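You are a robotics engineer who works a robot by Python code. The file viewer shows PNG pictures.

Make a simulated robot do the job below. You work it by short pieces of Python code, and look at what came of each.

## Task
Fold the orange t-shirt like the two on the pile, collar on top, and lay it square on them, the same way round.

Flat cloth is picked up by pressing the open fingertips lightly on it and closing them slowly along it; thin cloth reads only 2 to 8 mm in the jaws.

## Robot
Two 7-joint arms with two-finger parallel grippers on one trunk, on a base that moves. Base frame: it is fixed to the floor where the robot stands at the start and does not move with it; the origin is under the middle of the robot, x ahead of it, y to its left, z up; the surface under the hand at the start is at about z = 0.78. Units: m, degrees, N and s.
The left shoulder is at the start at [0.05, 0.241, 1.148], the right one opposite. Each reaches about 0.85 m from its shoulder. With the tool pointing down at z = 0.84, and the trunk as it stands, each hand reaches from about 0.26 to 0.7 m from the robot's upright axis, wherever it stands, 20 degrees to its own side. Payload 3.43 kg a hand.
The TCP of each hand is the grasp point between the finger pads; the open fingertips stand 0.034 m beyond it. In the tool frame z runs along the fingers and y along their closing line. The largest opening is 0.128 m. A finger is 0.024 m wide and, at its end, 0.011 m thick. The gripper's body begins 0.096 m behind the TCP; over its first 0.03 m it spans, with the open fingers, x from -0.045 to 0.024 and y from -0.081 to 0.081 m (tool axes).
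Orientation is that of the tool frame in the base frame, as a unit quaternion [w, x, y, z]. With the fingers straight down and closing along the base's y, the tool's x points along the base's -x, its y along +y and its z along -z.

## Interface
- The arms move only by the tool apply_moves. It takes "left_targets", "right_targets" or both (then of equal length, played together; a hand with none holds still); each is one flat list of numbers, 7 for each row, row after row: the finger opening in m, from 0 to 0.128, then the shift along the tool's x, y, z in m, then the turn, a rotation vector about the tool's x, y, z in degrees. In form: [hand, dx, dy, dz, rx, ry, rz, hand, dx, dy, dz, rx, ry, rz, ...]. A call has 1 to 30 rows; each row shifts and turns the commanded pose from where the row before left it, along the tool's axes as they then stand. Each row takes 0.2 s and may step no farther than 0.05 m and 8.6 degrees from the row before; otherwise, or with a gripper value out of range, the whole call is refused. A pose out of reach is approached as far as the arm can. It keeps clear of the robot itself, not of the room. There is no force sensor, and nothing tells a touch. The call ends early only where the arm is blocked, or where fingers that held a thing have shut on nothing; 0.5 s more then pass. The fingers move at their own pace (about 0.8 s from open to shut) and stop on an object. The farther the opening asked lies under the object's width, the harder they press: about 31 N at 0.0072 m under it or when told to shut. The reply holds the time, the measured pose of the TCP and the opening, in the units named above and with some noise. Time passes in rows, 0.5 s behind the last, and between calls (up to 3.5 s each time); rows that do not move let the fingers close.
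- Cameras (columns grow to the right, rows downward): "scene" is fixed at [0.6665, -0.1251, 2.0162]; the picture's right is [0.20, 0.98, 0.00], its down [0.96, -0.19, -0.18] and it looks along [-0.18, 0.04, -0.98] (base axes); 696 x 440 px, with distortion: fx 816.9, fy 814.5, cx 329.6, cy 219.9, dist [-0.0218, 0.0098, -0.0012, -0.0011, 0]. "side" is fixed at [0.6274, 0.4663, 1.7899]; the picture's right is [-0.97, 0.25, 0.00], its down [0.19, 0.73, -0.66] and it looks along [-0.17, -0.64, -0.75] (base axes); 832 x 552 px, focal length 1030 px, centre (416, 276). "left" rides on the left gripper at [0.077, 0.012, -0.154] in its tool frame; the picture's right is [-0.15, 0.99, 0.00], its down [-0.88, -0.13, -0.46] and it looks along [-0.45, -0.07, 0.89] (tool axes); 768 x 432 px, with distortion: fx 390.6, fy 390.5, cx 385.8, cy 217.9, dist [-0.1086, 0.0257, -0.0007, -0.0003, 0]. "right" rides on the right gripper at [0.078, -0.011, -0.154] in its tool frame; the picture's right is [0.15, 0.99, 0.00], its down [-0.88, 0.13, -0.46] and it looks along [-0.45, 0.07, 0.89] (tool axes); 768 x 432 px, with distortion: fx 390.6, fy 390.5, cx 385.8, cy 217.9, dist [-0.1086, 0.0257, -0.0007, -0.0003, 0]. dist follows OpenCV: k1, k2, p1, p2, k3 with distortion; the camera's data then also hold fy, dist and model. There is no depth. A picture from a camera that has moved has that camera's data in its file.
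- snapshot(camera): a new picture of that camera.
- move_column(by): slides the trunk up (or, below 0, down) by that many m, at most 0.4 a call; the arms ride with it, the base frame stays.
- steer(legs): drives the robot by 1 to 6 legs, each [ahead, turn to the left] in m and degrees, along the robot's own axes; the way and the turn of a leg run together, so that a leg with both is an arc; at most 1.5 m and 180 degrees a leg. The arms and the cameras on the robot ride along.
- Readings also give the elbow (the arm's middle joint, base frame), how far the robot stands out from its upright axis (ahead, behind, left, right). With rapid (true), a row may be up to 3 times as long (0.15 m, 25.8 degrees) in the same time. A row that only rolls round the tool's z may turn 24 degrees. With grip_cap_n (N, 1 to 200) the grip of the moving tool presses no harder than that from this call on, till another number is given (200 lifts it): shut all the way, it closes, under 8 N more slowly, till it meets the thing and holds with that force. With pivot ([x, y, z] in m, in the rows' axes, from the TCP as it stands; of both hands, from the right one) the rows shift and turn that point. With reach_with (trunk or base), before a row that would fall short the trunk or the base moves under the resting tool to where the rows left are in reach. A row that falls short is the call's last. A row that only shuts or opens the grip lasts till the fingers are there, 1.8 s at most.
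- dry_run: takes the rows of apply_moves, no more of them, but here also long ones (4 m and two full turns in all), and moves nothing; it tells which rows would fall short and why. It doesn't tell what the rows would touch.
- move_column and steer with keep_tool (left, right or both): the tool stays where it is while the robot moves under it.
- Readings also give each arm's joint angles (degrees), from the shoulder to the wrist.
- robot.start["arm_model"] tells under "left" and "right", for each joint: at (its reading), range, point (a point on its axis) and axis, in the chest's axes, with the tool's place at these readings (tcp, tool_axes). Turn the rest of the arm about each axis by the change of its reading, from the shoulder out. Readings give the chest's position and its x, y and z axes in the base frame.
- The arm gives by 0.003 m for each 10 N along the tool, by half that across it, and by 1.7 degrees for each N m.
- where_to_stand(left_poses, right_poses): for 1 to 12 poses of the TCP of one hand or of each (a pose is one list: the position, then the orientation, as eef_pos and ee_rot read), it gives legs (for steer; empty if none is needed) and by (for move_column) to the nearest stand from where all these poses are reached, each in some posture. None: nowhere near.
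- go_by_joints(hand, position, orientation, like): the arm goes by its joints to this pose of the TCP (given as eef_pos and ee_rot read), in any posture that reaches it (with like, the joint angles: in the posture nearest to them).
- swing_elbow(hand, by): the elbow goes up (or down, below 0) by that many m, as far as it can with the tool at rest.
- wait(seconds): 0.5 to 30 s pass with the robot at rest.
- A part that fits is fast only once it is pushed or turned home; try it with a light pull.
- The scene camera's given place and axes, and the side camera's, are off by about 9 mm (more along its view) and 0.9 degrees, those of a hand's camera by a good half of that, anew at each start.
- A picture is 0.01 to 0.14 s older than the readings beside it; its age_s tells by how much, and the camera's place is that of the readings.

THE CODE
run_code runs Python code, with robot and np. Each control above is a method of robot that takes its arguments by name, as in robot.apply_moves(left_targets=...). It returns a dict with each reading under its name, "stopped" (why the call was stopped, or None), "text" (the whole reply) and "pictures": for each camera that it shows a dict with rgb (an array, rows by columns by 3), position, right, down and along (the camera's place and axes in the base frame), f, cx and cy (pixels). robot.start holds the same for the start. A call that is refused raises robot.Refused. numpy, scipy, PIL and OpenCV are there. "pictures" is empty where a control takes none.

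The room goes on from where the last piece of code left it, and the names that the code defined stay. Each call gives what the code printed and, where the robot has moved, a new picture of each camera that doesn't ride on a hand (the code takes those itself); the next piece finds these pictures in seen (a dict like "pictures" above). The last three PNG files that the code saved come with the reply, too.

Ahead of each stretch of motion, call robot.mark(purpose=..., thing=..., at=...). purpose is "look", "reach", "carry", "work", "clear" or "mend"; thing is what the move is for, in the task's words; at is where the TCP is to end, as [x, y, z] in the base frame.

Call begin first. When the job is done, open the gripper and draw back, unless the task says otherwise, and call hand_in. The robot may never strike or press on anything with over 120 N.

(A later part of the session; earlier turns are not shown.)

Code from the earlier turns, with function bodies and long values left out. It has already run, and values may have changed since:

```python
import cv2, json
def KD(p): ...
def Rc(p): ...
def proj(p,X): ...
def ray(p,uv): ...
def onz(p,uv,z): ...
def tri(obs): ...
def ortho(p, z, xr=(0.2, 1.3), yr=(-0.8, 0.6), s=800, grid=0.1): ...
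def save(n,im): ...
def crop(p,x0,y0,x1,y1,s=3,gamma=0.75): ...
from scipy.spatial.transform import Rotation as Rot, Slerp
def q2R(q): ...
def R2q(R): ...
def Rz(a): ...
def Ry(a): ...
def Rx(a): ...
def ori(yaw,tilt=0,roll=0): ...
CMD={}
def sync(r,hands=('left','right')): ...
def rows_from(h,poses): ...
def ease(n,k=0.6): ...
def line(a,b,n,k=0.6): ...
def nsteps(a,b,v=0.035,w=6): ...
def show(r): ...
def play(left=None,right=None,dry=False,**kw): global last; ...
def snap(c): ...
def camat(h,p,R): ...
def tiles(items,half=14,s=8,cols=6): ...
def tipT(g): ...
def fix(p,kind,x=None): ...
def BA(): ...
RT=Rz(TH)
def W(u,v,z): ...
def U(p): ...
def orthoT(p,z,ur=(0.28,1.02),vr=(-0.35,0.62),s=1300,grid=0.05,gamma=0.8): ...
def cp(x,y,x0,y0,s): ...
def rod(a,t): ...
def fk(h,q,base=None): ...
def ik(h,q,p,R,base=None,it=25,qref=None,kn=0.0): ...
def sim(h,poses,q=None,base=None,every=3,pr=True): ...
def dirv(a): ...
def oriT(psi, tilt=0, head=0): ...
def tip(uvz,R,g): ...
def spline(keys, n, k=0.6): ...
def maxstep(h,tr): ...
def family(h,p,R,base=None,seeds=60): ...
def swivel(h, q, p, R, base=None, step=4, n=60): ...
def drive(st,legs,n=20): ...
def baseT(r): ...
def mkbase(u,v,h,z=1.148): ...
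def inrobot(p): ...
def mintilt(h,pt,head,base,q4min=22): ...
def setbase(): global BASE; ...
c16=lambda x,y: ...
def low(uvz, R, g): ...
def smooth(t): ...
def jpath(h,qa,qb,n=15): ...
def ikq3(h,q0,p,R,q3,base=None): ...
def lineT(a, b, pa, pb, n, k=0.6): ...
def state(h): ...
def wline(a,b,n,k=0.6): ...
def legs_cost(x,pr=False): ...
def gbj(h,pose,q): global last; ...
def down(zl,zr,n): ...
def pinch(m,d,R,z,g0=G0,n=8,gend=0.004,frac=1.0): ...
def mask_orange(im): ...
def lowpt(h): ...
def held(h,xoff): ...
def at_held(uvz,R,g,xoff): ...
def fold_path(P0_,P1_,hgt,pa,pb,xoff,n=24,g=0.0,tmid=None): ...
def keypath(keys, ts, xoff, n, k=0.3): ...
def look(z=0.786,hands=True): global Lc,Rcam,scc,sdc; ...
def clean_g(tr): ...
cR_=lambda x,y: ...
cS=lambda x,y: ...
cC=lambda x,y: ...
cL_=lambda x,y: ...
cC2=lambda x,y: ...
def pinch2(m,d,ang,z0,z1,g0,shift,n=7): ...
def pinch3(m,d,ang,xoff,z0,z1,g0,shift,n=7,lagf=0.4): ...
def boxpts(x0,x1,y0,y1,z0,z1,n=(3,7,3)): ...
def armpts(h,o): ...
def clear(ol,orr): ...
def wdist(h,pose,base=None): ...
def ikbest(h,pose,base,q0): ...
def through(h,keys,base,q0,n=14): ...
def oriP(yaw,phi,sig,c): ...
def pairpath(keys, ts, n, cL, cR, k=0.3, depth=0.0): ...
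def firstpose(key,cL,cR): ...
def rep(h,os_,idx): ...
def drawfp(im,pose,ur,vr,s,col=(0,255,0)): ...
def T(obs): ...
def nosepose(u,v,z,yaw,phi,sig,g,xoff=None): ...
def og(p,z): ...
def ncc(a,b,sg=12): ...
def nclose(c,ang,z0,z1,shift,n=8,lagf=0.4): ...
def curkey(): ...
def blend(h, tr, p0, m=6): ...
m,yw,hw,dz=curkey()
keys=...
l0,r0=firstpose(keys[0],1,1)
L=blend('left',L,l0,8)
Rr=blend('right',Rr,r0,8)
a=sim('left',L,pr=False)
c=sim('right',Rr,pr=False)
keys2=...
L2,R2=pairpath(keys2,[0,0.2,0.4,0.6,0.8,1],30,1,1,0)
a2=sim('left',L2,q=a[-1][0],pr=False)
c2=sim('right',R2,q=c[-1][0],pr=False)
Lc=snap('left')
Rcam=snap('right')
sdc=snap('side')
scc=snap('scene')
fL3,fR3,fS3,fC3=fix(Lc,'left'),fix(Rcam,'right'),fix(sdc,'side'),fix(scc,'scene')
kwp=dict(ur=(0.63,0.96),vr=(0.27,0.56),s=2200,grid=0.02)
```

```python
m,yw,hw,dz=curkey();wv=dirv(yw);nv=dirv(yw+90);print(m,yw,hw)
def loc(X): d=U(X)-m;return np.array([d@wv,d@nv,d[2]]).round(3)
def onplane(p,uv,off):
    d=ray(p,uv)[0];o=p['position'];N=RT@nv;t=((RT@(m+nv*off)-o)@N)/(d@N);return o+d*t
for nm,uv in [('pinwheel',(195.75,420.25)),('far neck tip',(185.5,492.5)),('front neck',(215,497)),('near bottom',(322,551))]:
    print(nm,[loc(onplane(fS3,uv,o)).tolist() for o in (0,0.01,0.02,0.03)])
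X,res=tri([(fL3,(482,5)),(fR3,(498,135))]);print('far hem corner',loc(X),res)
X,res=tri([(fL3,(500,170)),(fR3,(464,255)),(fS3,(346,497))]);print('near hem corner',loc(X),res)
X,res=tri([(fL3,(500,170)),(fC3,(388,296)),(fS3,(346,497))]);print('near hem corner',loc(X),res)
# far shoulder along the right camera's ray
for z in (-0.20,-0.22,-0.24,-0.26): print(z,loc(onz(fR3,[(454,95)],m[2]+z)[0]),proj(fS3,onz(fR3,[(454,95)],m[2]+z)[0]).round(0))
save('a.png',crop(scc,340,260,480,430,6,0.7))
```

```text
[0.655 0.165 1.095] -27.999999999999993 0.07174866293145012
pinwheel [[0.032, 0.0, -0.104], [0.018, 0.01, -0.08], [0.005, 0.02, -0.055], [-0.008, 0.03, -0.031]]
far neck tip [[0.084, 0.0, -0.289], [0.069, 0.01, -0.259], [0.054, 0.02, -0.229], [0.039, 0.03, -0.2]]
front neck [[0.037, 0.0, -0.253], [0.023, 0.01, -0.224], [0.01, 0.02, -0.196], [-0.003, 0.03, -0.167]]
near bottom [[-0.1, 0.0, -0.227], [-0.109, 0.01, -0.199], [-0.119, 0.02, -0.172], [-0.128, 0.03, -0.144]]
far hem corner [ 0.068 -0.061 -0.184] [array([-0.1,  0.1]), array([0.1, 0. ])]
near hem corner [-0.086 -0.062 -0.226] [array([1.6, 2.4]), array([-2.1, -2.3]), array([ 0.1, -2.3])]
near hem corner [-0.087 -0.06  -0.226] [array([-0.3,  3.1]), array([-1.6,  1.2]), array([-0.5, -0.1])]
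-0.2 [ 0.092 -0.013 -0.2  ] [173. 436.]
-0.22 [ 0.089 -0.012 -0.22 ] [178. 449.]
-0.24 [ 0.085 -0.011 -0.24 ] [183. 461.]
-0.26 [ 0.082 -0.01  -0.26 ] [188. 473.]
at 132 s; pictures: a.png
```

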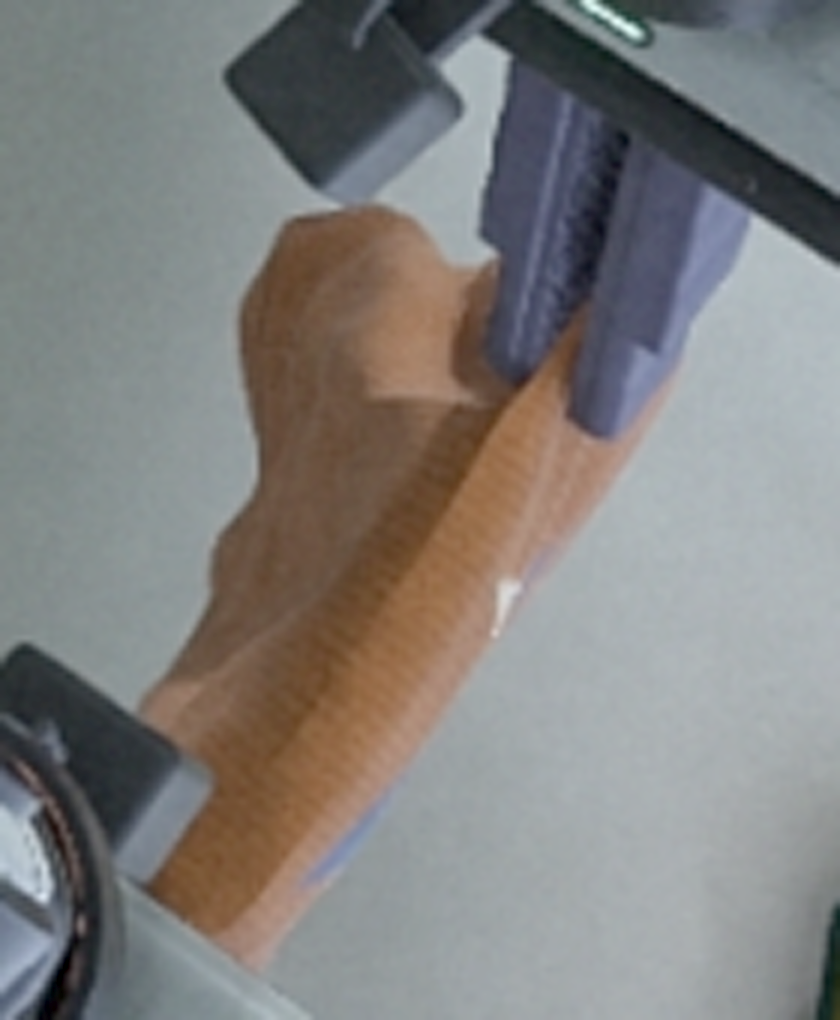

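```python
keys2=[keys[-1],[0.715,0.270,1.103,-54,38,16,-4,hw,0],[0.80,0.368,1.100,-79,62,13,-7,hw,0],[0.885,0.409,1.085,-89,77,11,-9,hw,0]]
L2,R2=pairpath(keys2,[0,0.35,0.7,1],22,1,1,0.8)
a2=sim('left',L2,pr=False);c2=sim('right',R2,pr=False);rep('left',a2,range(3,22,3));rep('right',c2,[9,15,21]);print(clear(a2,c2).min(),max(wdist('right',x) for x in R2),max(wdist('left',x) for x in L2),maxstep('left',L2),maxstep('right',R2))
r=play(left=L2,right=R2,dry=True)
if 'every row' in r['text'] and max(maxstep('left',L2)[1],maxstep('right',R2)[1])<8.6:
    play(left=L2,right=R2)
    Lc=snap('left');Rcam=snap('right')
    save('l.png',crop(Lc,0,0,768,432,1.6,0.8));save('r.png',crop(Rcam,0,0,768,432,1.6,0.8))
```

```text
l 3 tip [0.611 0.237 1.099] q [114.   9. -84.  85. -93.  94.  22.] elb [0.35 0.47 1.27] wr [0.49 0.21 1.34] 
  l 6 tip [0.646 0.292 1.102] q [ 113.   17.  -87.   90. -101.   89.    7.] elb [0.34 0.5  1.27] wr [0.5  0.26 1.32] 
  l 9 tip [0.698 0.358 1.103] q [ 110.   28.  -91.   94. -112.   75.  -11.] elb [0.31 0.56 1.25] wr [0.51 0.33 1.29] 
  l 12 tip [0.764 0.422 1.101] q [ 103.   37.  -92.   89. -121.   51.  -31.] elb [0.29 0.6  1.21] wr [0.53 0.43 1.24] 
  l 15 tip [0.821 0.458 1.097] q [  97.   37.  -93.   76. -120.   30.  -46.] elb [0.29 0.6  1.18] wr [0.57 0.49 1.2 ] 
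  l 18 tip [0.863 0.475 1.089] q [  94.   32.  -96.   62. -107.   15.  -64.] elb [0.31 0.58 1.17] wr [0.61 0.52 1.16] 
  l 21 tip [0.884 0.481 1.085] q [ 91.  28. -94.  53. -88.  11. -87.] elb [0.33 0.56 1.15] wr [0.62 0.53 1.14] 
  r 9 tip [0.768 0.233 1.103] q [104.  27. -84.  81.  75. -68. -48.] elb [ 0.5  -0.15  1.22] wr [0.62 0.12 1.3 ] 
  r 15 tip [0.837 0.315 1.097] q [ 99.   6. -95.  69.  35. -64.  -7.] elb [ 0.51 -0.04  1.2 ] wr [0.59 0.25 1.2 ] 
  r 21 tip [0.886 0.337 1.085] q [  94.   -5. -100.   48.   22.  -56.   -1.] elb [0.49 0.02 1.17] wr [0.63 0.29 1.14] 
0.06 0.574 0.564 (np.float64(0.032), np.float64(6.8)) (np.float64(0.02), np.float64(6.8))
every row is in reach
t 137.0 stopped None base [0.1311, 0.0874, -4.0] chest [0.1307, 0.0845, 1.1486]
  left [0.9619 0.1906 1.0918] err mm [ 0.   0.8 -0.7] deg [ 0.1 -0.3  0.1] gap 0.0067 q [91.0, 28.1, -93.4, 53.4, -90.1, 10.7, -85.1] elb [0.488, 0.43, 1.152]
  right [0.9145 0.0422 1.0922] err mm [-0.2  0.4 -0.4] deg [0.1 0.1 0.2] gap 0.0063 q [93.9, -4.8, -99.5, 48.2, 21.8, -56.4, -0.8] elb [0.473, -0.135, 1.166]
at 137 s; pictures: scene, side, l.png, r.png
```

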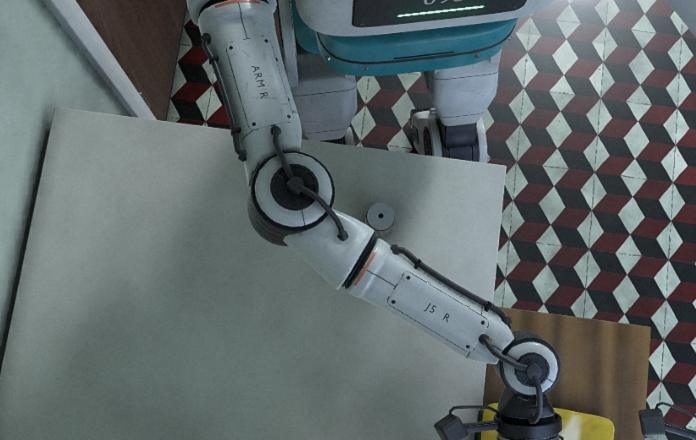

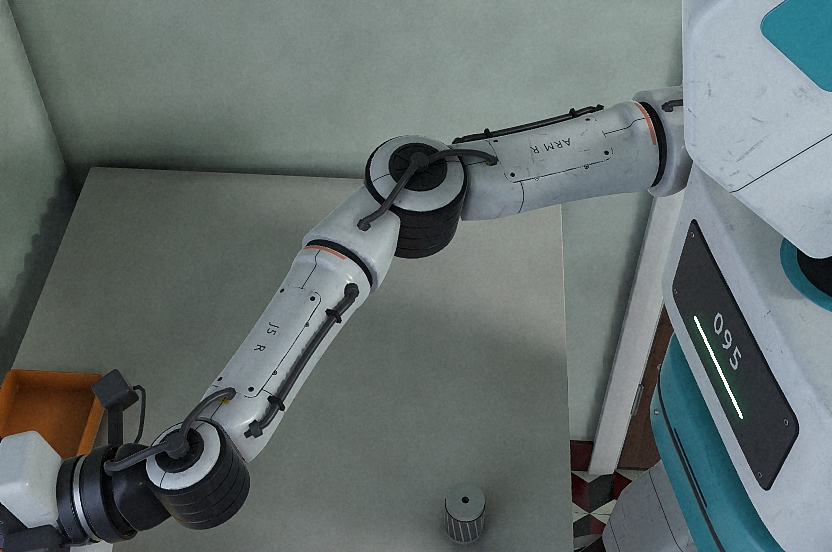

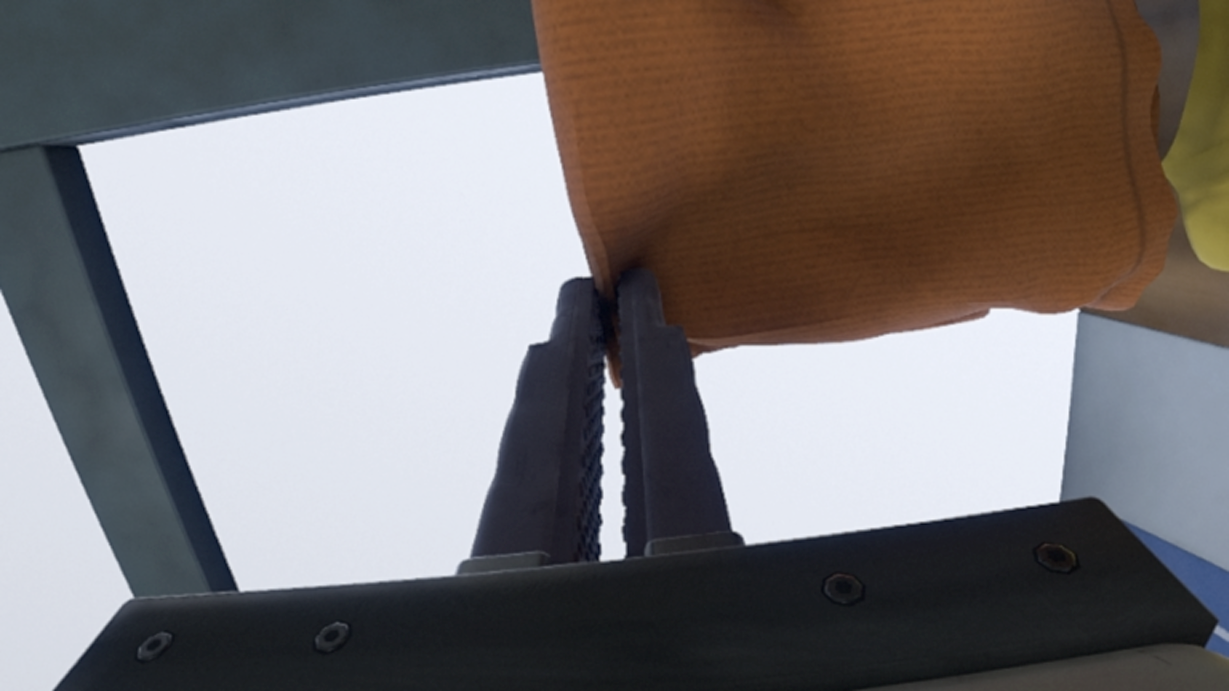

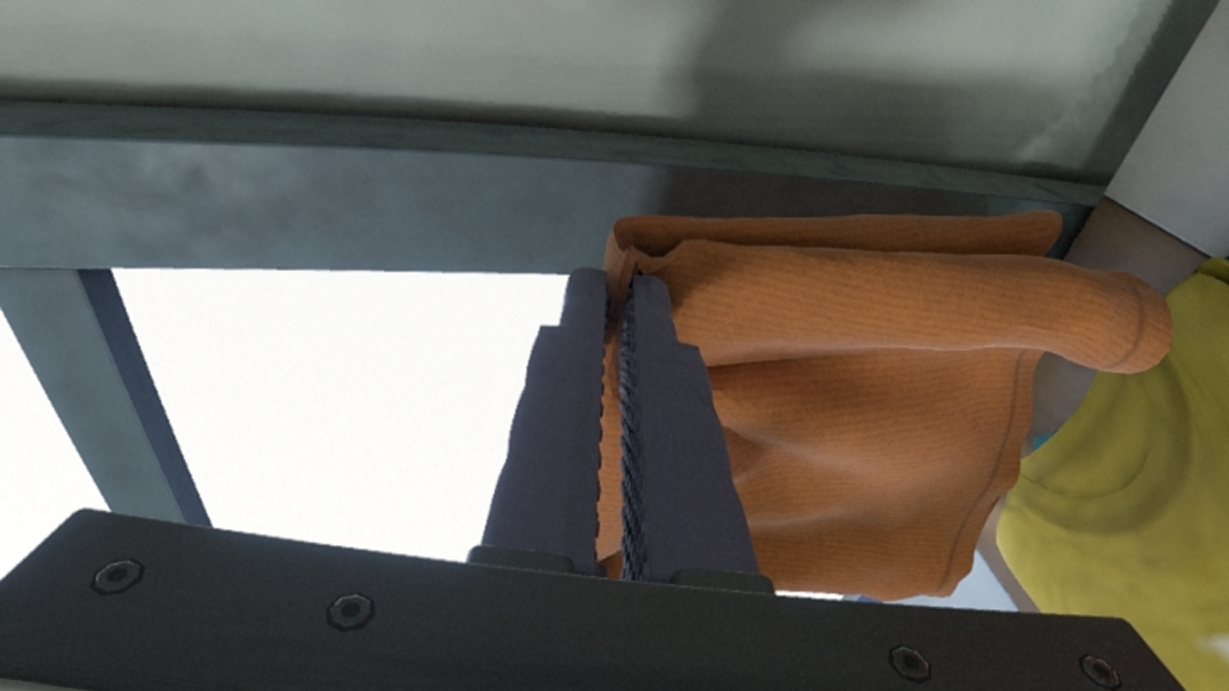

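```python
Lh4,Rh4=Lc,Rcam;fL4,fR4=fix(Lc,'left'),fix(Rcam,'right')
def rot(im): return np.ascontiguousarray(np.rot90(im,-1))
A=crop(Lc,560,0,768,230,4,0.65);B=crop(Rcam,560,110,768,390,4,0.65)
def epi(im,pa,uv,pb,x0,y0,s,col):
    X=np.array([onz(pa,[uv],z)[0] for z in np.arange(0.83,0.921,0.01)]);q=(proj(pb,X)-[x0,y0]+0.5)*s
    for k,(x,y) in enumerate(q): cv2.circle(im,(int(x),int(y)),3 if k%5 else 5,col,1)
pts=[(1178/1.6,212/1.6),(1133/1.6,308/1.6),(1160/1.6,45/1.6),(1160/1.6,160/1.6),(989/1.6,313/1.6)]
cols=[(0,255,0),(0,255,255),(255,0,255),(255,255,255),(0,0,255)]
A=np.ascontiguousarray(A);B=np.ascontiguousarray(B)
for uv,c_ in zip(pts,cols):
    cv2.circle(A,(int((uv[0]-560+.5)*4),int((uv[1]+.5)*4)),4,c_,1);epi(B,fL4,uv,fR4,560,110,4,c_)
save('a.png',np.hstack([np.vstack([A,np.zeros((B.shape[0]-A.shape[0],A.shape[1],3),np.uint8)]),B]))
for uv in pts: print([U(onz(fL4,[uv],z)[0]).round(3).tolist() for z in (0.85,0.87,0.89)])
for nm,uv in [('R hem corner',(1171/1.6,335/1.6)),('R hem corner2',(1135/1.6,372/1.6)),('R shoulder',(1060/1.6,218/1.6)),('R hem valley',(1040/1.6,355/1.6))]:
    print(nm,[U(onz(fR4,[uv],z)[0]).round(3).tolist() for z in (0.85,0.87,0.89)])
print('wall',U(onz(fR4,[(1105/1.6,197/1.6)],0.777)[0]).round(3))
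```

```text
[[0.877, 0.482, 0.85], [0.863, 0.478, 0.87], [0.849, 0.475, 0.89]]
[[0.893, 0.525, 0.85], [0.877, 0.518, 0.87], [0.862, 0.512, 0.89]]
[[0.89, 0.417, 0.85], [0.875, 0.418, 0.87], [0.859, 0.42, 0.89]]
[[0.886, 0.461, 0.85], [0.871, 0.459, 0.87], [0.857, 0.457, 0.89]]
[[0.98, 0.547, 0.85], [0.958, 0.538, 0.87], [0.936, 0.53, 0.89]]
R hem corner [[0.869, 0.334, 0.85], [0.859, 0.326, 0.87], [0.849, 0.319, 0.89]]
R hem corner2 [[0.871, 0.355, 0.85], [0.861, 0.347, 0.87], [0.851, 0.338, 0.89]]
R shoulder [[0.945, 0.319, 0.85], [0.93, 0.313, 0.87], [0.914, 0.306, 0.89]]
R hem valley [[0.914, 0.38, 0.85], [0.901, 0.369, 0.87], [0.888, 0.359, 0.89]]
wall [0.982 0.319 0.777]
at 137 s; pictures: a.png
```

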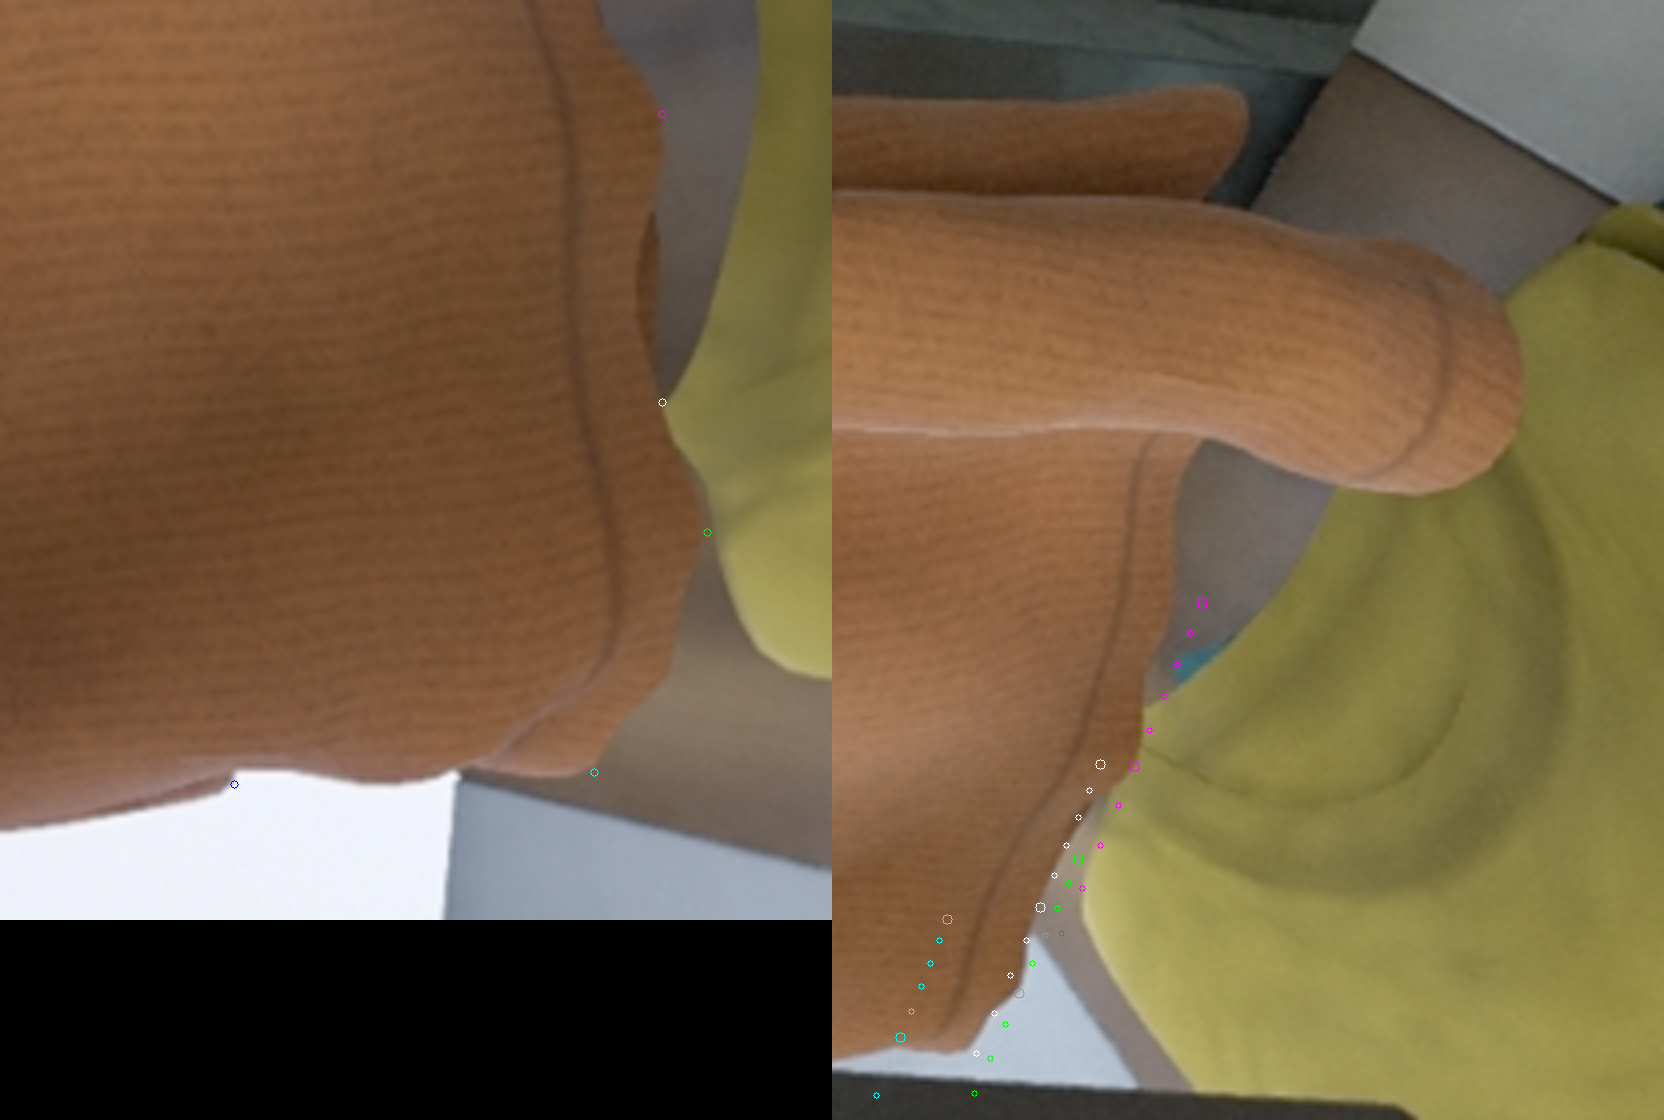

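```python
keys3=[keys2[-1],[0.906,0.4085,1.060,-89,81,10,-10,hw,0],[0.908,0.408,1.031,-89,81,10,-10,hw,0],[0.884,0.408,1.016,-89,79,11,-9,hw,0],[0.845,0.4075,1.002,-89,75,13,-7,hw,0],[0.815,0.407,0.983,-89,72,14,-6,hw,0]]
L3,R3=pairpath(keys3,[0,0.22,0.42,0.60,0.82,1],15,1,1,0.3)
a2=sim('left',L3,pr=False);c2=sim('right',R3,pr=False);rep('left',a2,range(2,15,3));rep('right',c2,range(2,15,3));print(clear(a2,c2).min(),max(wdist('right',x) for x in R3),max(wdist('left',x) for x in L3),maxstep('left',L3),maxstep('right',R3))
r=play(left=L3,right=R3,dry=True)
if 'every row' in r['text']:
    play(left=L3,right=R3)
    Lc=snap('left');Rcam=snap('right')
    save('l.png',crop(Lc,0,0,768,432,1.6,0.75));save('r.png',crop(Rcam,0,0,768,432,1.6,0.75))
```

```text
l 2 tip [0.903 0.48  1.066] q [  84.   23.  -85.   46.  -82.    8. -102.] elb [0.34 0.54 1.12] wr [0.64 0.52 1.11] 
  l 5 tip [0.907 0.48  1.035] q [  78.   21.  -75.   42.  -77.    8. -117.] elb [0.34 0.53 1.09] wr [0.64 0.52 1.08] 
  l 8 tip [0.88  0.48  1.015] q [  86.   28. -101.   53.  -83.   -1.  -90.] elb [0.33 0.56 1.13] wr [0.62 0.53 1.07] 
  l 11 tip [0.842 0.479 1.001] q [  97.   32. -120.   65.  -66.   -6.  -92.] elb [0.31 0.58 1.17] wr [0.59 0.54 1.07] 
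  l 14 tip [0.814 0.479 0.983] q [ 101.   35. -127.   72.  -61.   -8.  -94.] elb [0.29 0.59 1.19] wr [0.56 0.54 1.06] 
  r 2 tip [0.905 0.337 1.066] q [  91.   -7. -102.   42.   15.  -51.    4.] elb [0.49 0.03 1.15] wr [0.64 0.29 1.11] 
  r 5 tip [0.909 0.336 1.035] q [  87.   -8. -104.   38.   12.  -49.    8.] elb [0.48 0.04 1.13] wr [0.65 0.28 1.08] 
  r 8 tip [0.883 0.336 1.015] q [  87.   -6. -104.   47.   12.  -56.    9.] elb [0.49 0.03 1.13] wr [0.62 0.29 1.07] 
  r 11 tip [0.844 0.336 1.001] q [  87.   -4. -102.   57.   16.  -65.    8.] elb [0.49 0.02 1.13] wr [0.59 0.3  1.07] 
  r 14 tip [0.816 0.335 0.983] q [  87.   -4. -102.   62.   18.  -71.    9.] elb [0.49 0.02 1.13] wr [0.56 0.3  1.07] 
0.062 0.589 0.584 (np.float64(0.014), np.float64(1.6)) (np.float64(0.014), np.float64(1.6))
every row is in reach
t 141.7 stopped None base [0.1311, 0.0874, -4.0] chest [0.1308, 0.0845, 1.1469]
  left [0.8973 0.2123 0.9925] err mm [ 0.8  0.8 -0.7] deg [-0.   0.1 -0.1] gap 0.0067 q [100.4, 35.6, -125.4, 72.1, -61.1, -7.2, -95.4] elb [0.468, 0.47, 1.183]
  right [0.8485 0.064  0.9932] err mm [-0.3  0.3 -0.2] deg [-0.  -0.  -0.2] gap 0.0063 q [87.8, -3.9, -103.4, 62.4, 19.0, -70.7, 9.5] elb [0.473, -0.141, 1.131]
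at 142 s; pictures: scene, side, l.png, r.png
```

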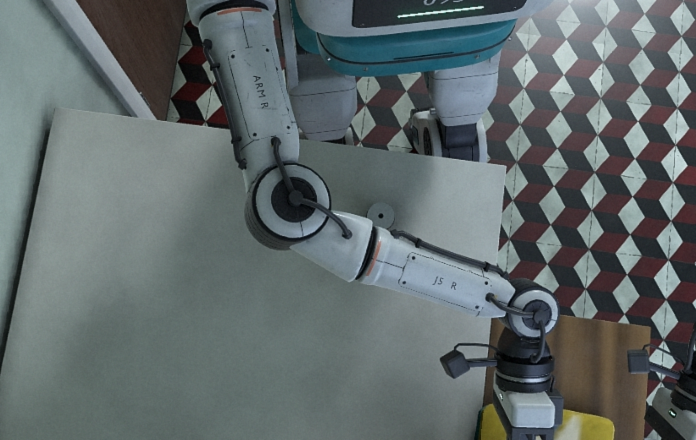

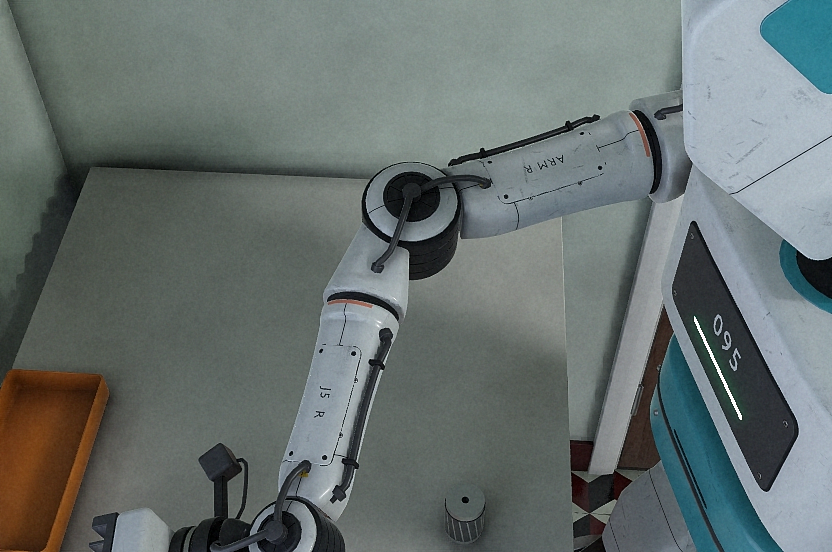

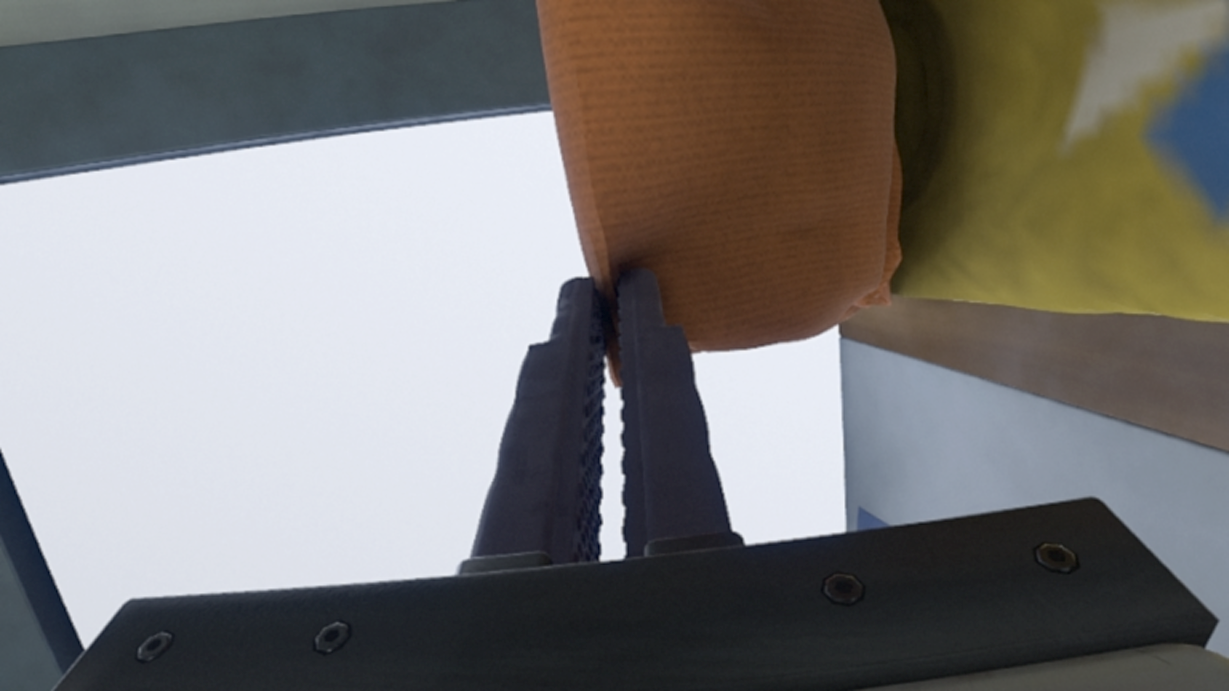

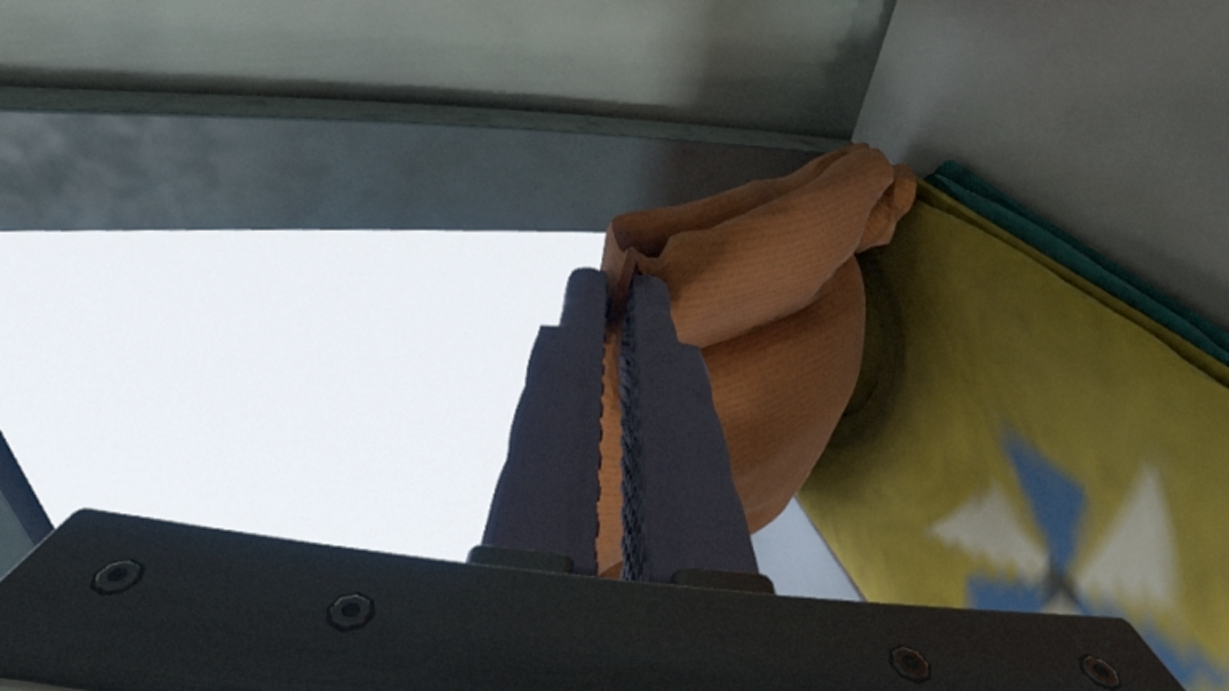

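```python
fL5,fR5=fix(Lc,'left'),fix(Rcam,'right')
kwp=dict(ur=(0.70,1.0),vr=(0.26,0.56),s=2100,grid=0.02,gamma=0.6)
save('b.png',np.hstack([orthoT(fL5,0.816,**kwp),orthoT(fR5,0.816,**kwp)]))
save('a.png',np.hstack([crop(Lc,480,60,640,260,5,0.6),crop(Rcam,470,60,630,260,5,0.55)]))
print(U(onz(fR5,[(1059/1.6,585/1.6)],0.8168)[0]).round(4))
```

```text
[0.7295 0.4086 0.8168]
at 142 s; pictures: b.png, a.png
```

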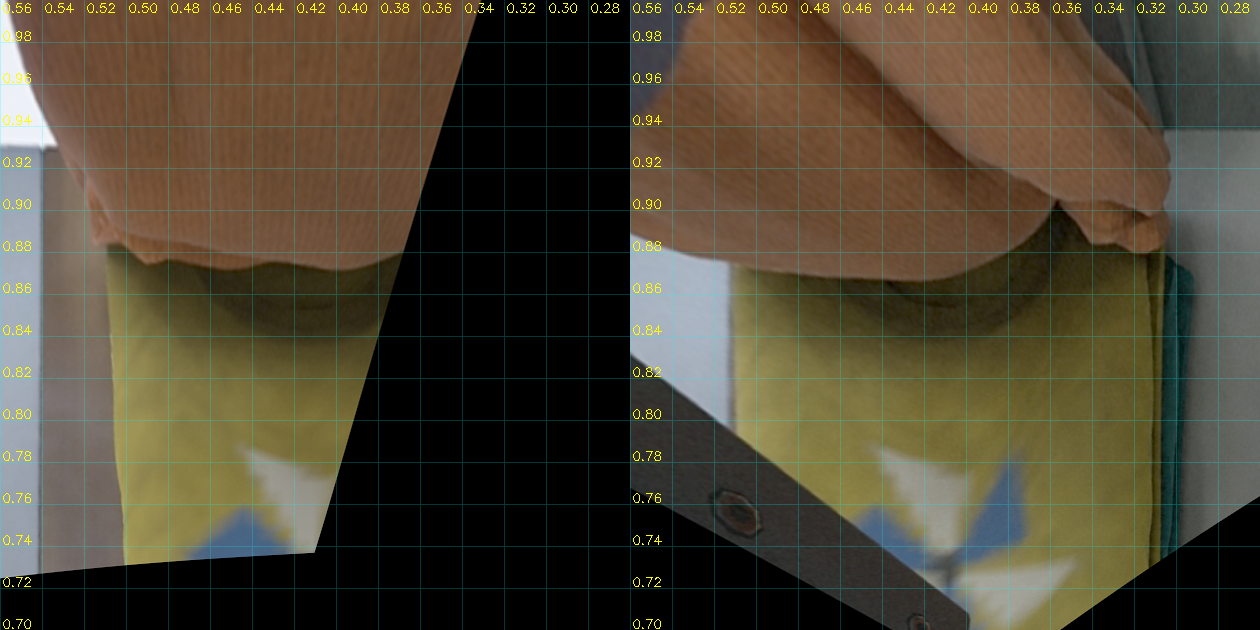

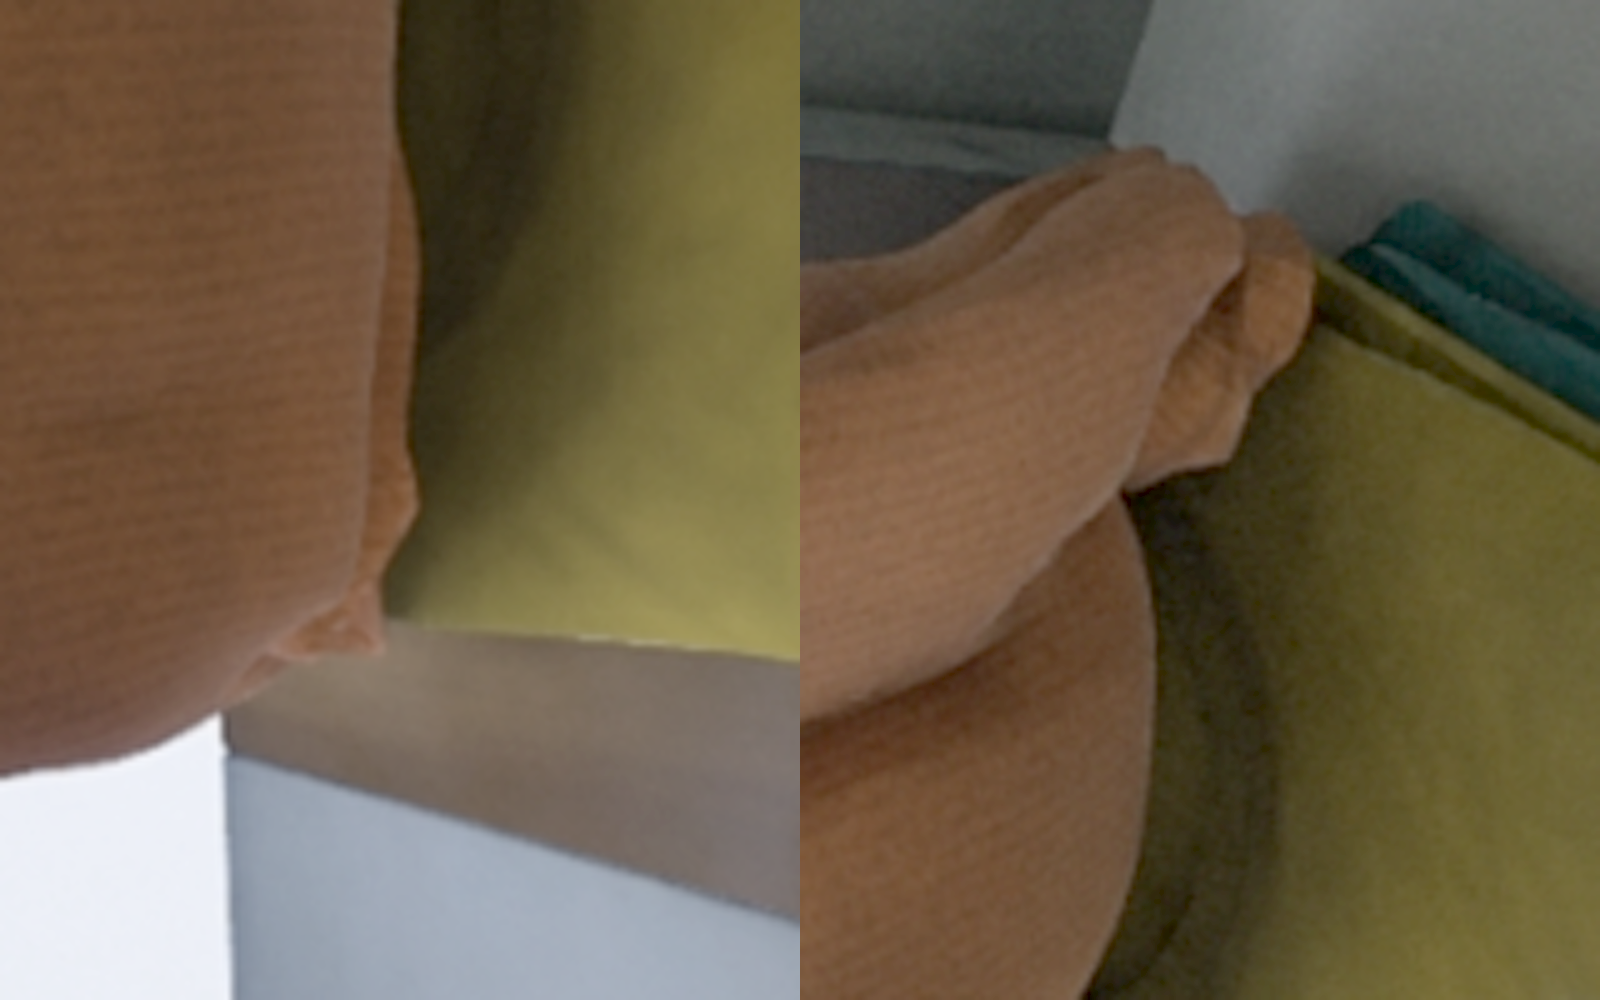

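```python
keys4=[keys3[-1],[0.775,0.4065,0.956,-89,69,16,-4,hw,0],[0.735,0.406,0.918,-89,66,17,-3,hw,0],[0.705,0.4055,0.878,-89,63,18,-2,hw+0.001,0],[0.691,0.405,0.852,-89,61,19,-1,hw+0.001,0]]
L4,R4=pairpath(keys4,[0,0.26,0.55,0.82,1],15,1,1,0.5)
a2=sim('left',L4,pr=False);c2=sim('right',R4,pr=False);rep('left',a2,range(2,15,4));rep('right',c2,range(2,15,4));print(clear(a2,c2).min(),maxstep('left',L4),maxstep('right',R4))
X,rr=armpts('left',a2[-1]);print('lowest left',(X[:,2]-rr).min());X,rr=armpts('right',c2[-1]);print('lowest right',(X[:,2]-rr).min(),'shaker',(np.linalg.norm(X-W(0.43,0.131,0.83),axis=1)-rr).min())
r=play(left=L4,right=R4,dry=True)
if 'every row' in r['text']:
    play(left=L4,right=R4)
    Lc=snap('left');Rcam=snap('right')
    save('l.png',crop(Lc,0,0,768,432,1.6,0.75));save('r.png',crop(Rcam,0,0,768,432,1.6,0.75))
```

```text
l 2 tip [0.791 0.478 0.968] q [ 101.   39. -127.   77.  -61.   -8.  -96.] elb [0.28 0.61 1.19] wr [0.54 0.55 1.06] 
  l 6 tip [0.746 0.478 0.931] q [ 103.   43. -132.   86.  -60.  -10.  -98.] elb [0.26 0.62 1.19] wr [0.51 0.55 1.03] 
  l 10 tip [0.707 0.478 0.883] q [ 100.   47. -133.   90.  -63.  -11.  -99.] elb [0.24 0.63 1.17] wr [0.48 0.56 1.  ] 
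  l 14 tip [0.69  0.478 0.852] q [  94.   50. -129.   90.  -70.   -9.  -95.] elb [0.23 0.64 1.15] wr [0.46 0.56 0.98] 
  r 2 tip [0.793 0.335 0.968] q [  87.   -4. -103.   66.   20.  -75.   11.] elb [0.49 0.02 1.13] wr [0.54 0.31 1.06] 
  r 6 tip [0.748 0.334 0.931] q [  84.   -5. -104.   71.   21.  -82.   14.] elb [0.49 0.02 1.11] wr [0.5  0.31 1.04] 
  r 10 tip [0.71  0.333 0.883] q [  80.   -7. -105.   73.   21.  -86.   17.] elb [0.48 0.03 1.09] wr [0.47 0.32 1.  ] 
  r 14 tip [0.692 0.332 0.852] q [  77.   -8. -106.   72.   21.  -86.   18.] elb [0.48 0.04 1.07] wr [0.46 0.32 0.98] 
0.06 (np.float64(0.016), np.float64(1.0)) (np.float64(0.016), np.float64(1.0))
lowest left 0.8193278333764895
lowest right 0.8212257202412458 shaker 0.16334210219354597
every row is in reach
t 145.4 stopped None base [0.1311, 0.0874, -4.0] chest [0.1307, 0.0845, 1.1488]
  left [0.7831 0.2526 0.8663] err mm [ 0.5  0.8 -1.3] deg [ 0.1 -0.2 -0.1] gap 0.0067 q [91.1, 50.8, -124.8, 89.4, -67.6, -7.1, -99.7] elb [0.421, 0.537, 1.141]
  right [0.7333 0.1029 0.8685] err mm [-0.3  0.4  0. ] deg [ 0.2 -0.1  0.1] gap 0.0063 q [77.0, -8.3, -106.2, 71.9, 20.9, -86.3, 18.6] elb [0.462, -0.116, 1.075]
at 145 s; pictures: scene, side, l.png, r.png
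```

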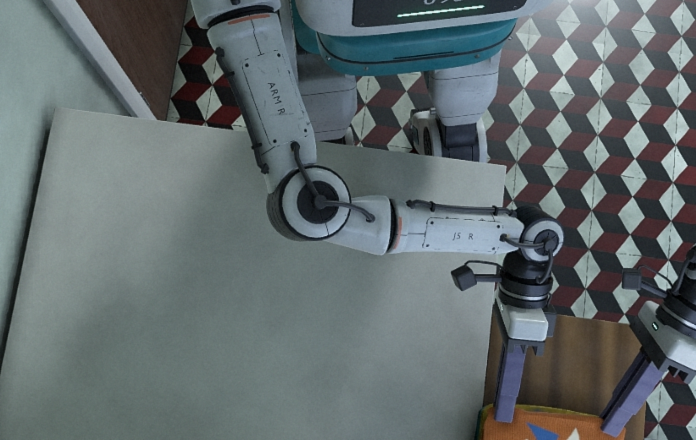

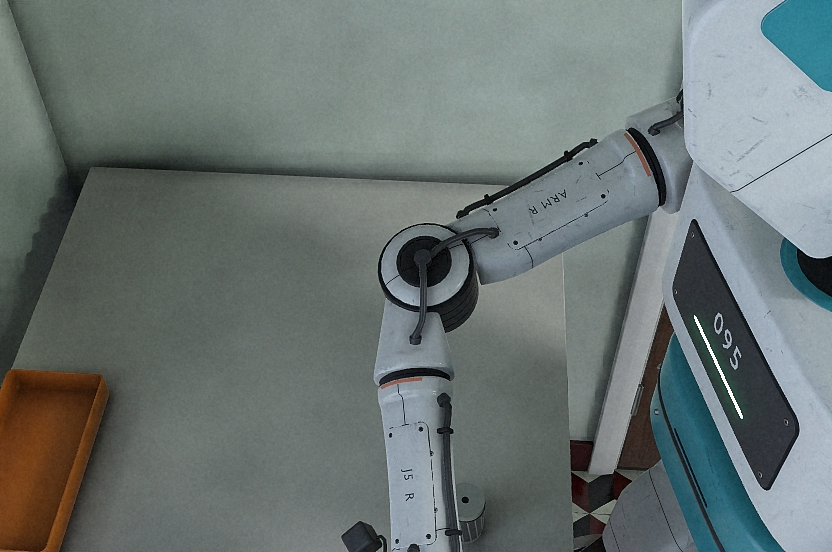

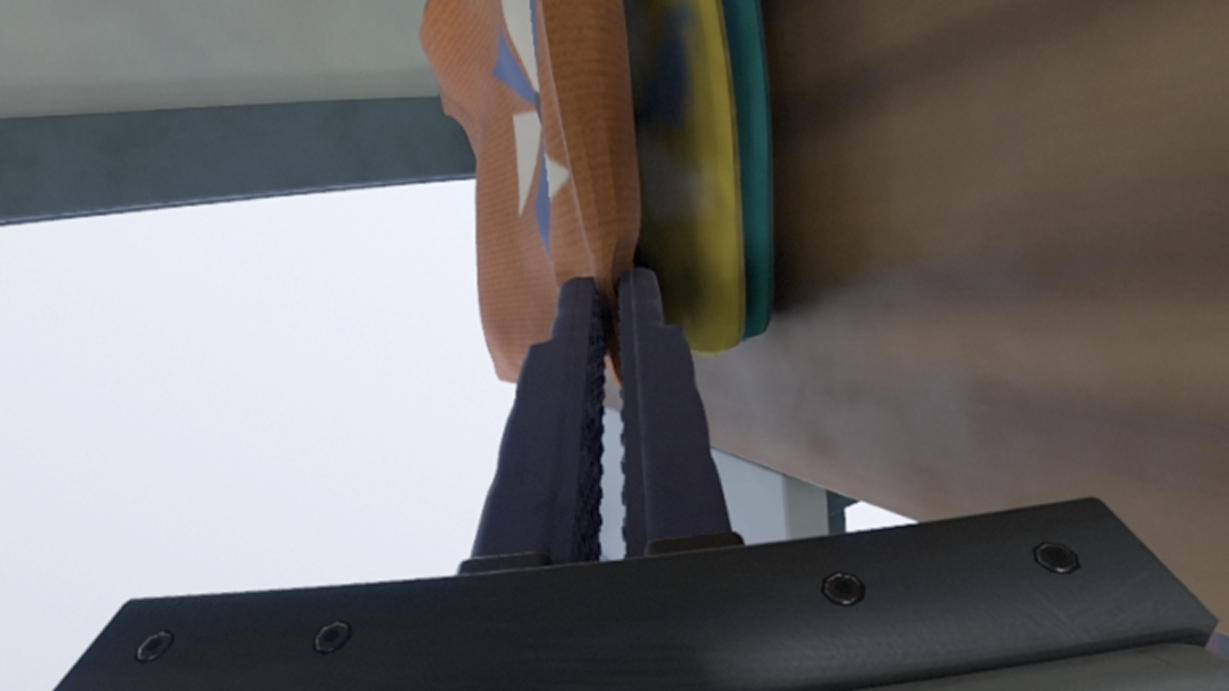

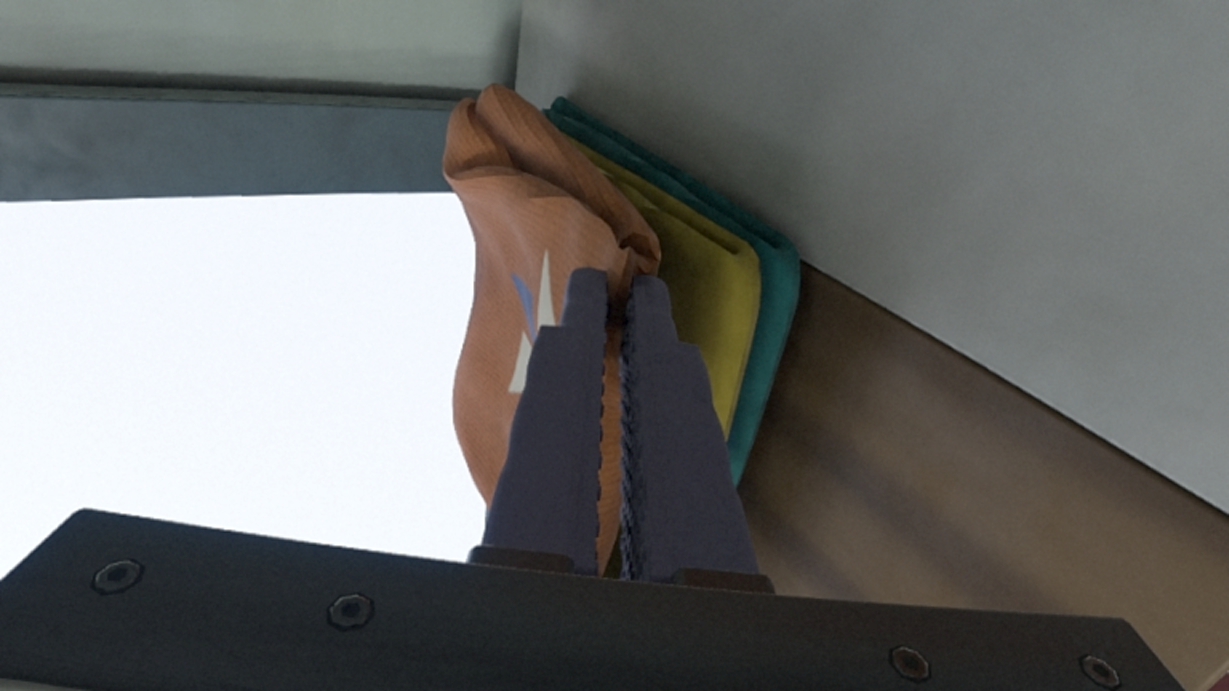

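```python
scc=snap('scene');fC6=fix(scc,'scene');fL6,fR6=fix(Lc,'left'),fix(Rcam,'right');Lh6,Rh6=Lc,Rcam
kwp=dict(ur=(0.62,0.76),vr=(0.27,0.56),s=3500,grid=0.02,gamma=0.7)
save('b.png',np.vstack([orthoT(fC6,0.81,**kwp),orthoT(fC6,0.856,**kwp)]))
save('a.png',np.hstack([rot(crop(Lc,240,0,500,270,3,0.7)),rot(crop(Rcam,260,40,520,370,3,0.6))]))
for nm,uv in [('R top ridge',(444/1.6,165/1.6)),('R far corner',(465/1.6,100/1.6)),('R hem corner',(492/1.6,85/1.6)),('R left hump',(453/1.6,400/1.6))]:
    d=ray(fR6,uv)[0]@RT;o=U(fR6['position']);print(nm,[(o+d*(u-o[0])/d[0]).round(3).tolist() for u in (0.80,0.84,0.88,0.91)])
for nm,uv in [('L top ridge',(420/1.6,35/1.6)),('L left corner',(497/1.6,378/1.6)),('L hump',(477/1.6,280/1.6))]:
    d=ray(fL6,uv)[0]@RT;o=U(fL6['position']);print(nm,[(o+d*(u-o[0])/d[0]).round(3).tolist() for u in (0.80,0.84,0.88,0.91)])
T([(fL6,(420/1.6,35/1.6)),(fR6,(444/1.6,170/1.6))])
```

```text
R top ridge [[0.8, 0.316, 0.877], [0.84, 0.327, 0.866], [0.88, 0.337, 0.856], [0.91, 0.345, 0.847]]
R far corner [[0.8, 0.29, 0.87], [0.84, 0.296, 0.858], [0.88, 0.302, 0.846], [0.91, 0.307, 0.837]]
R hem corner [[0.8, 0.283, 0.859], [0.84, 0.288, 0.845], [0.88, 0.294, 0.832], [0.91, 0.298, 0.821]]
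R left hump [[0.8, 0.436, 0.87], [0.84, 0.465, 0.858], [0.88, 0.494, 0.845], [0.91, 0.515, 0.836]]
L top ridge [[0.8, 0.351, 0.874], [0.84, 0.336, 0.866], [0.88, 0.321, 0.858], [0.91, 0.31, 0.851]]
L left corner [[0.8, 0.512, 0.863], [0.84, 0.519, 0.854], [0.88, 0.526, 0.844], [0.91, 0.531, 0.836]]
L hump [[0.8, 0.464, 0.865], [0.84, 0.464, 0.856], [0.88, 0.465, 0.846], [0.91, 0.465, 0.839]]
[0.8508 0.3321 0.8635] [array([ 0.2, -0. ]), array([-0.2,  0. ])]
at 145 s; pictures: b.png, a.png
```

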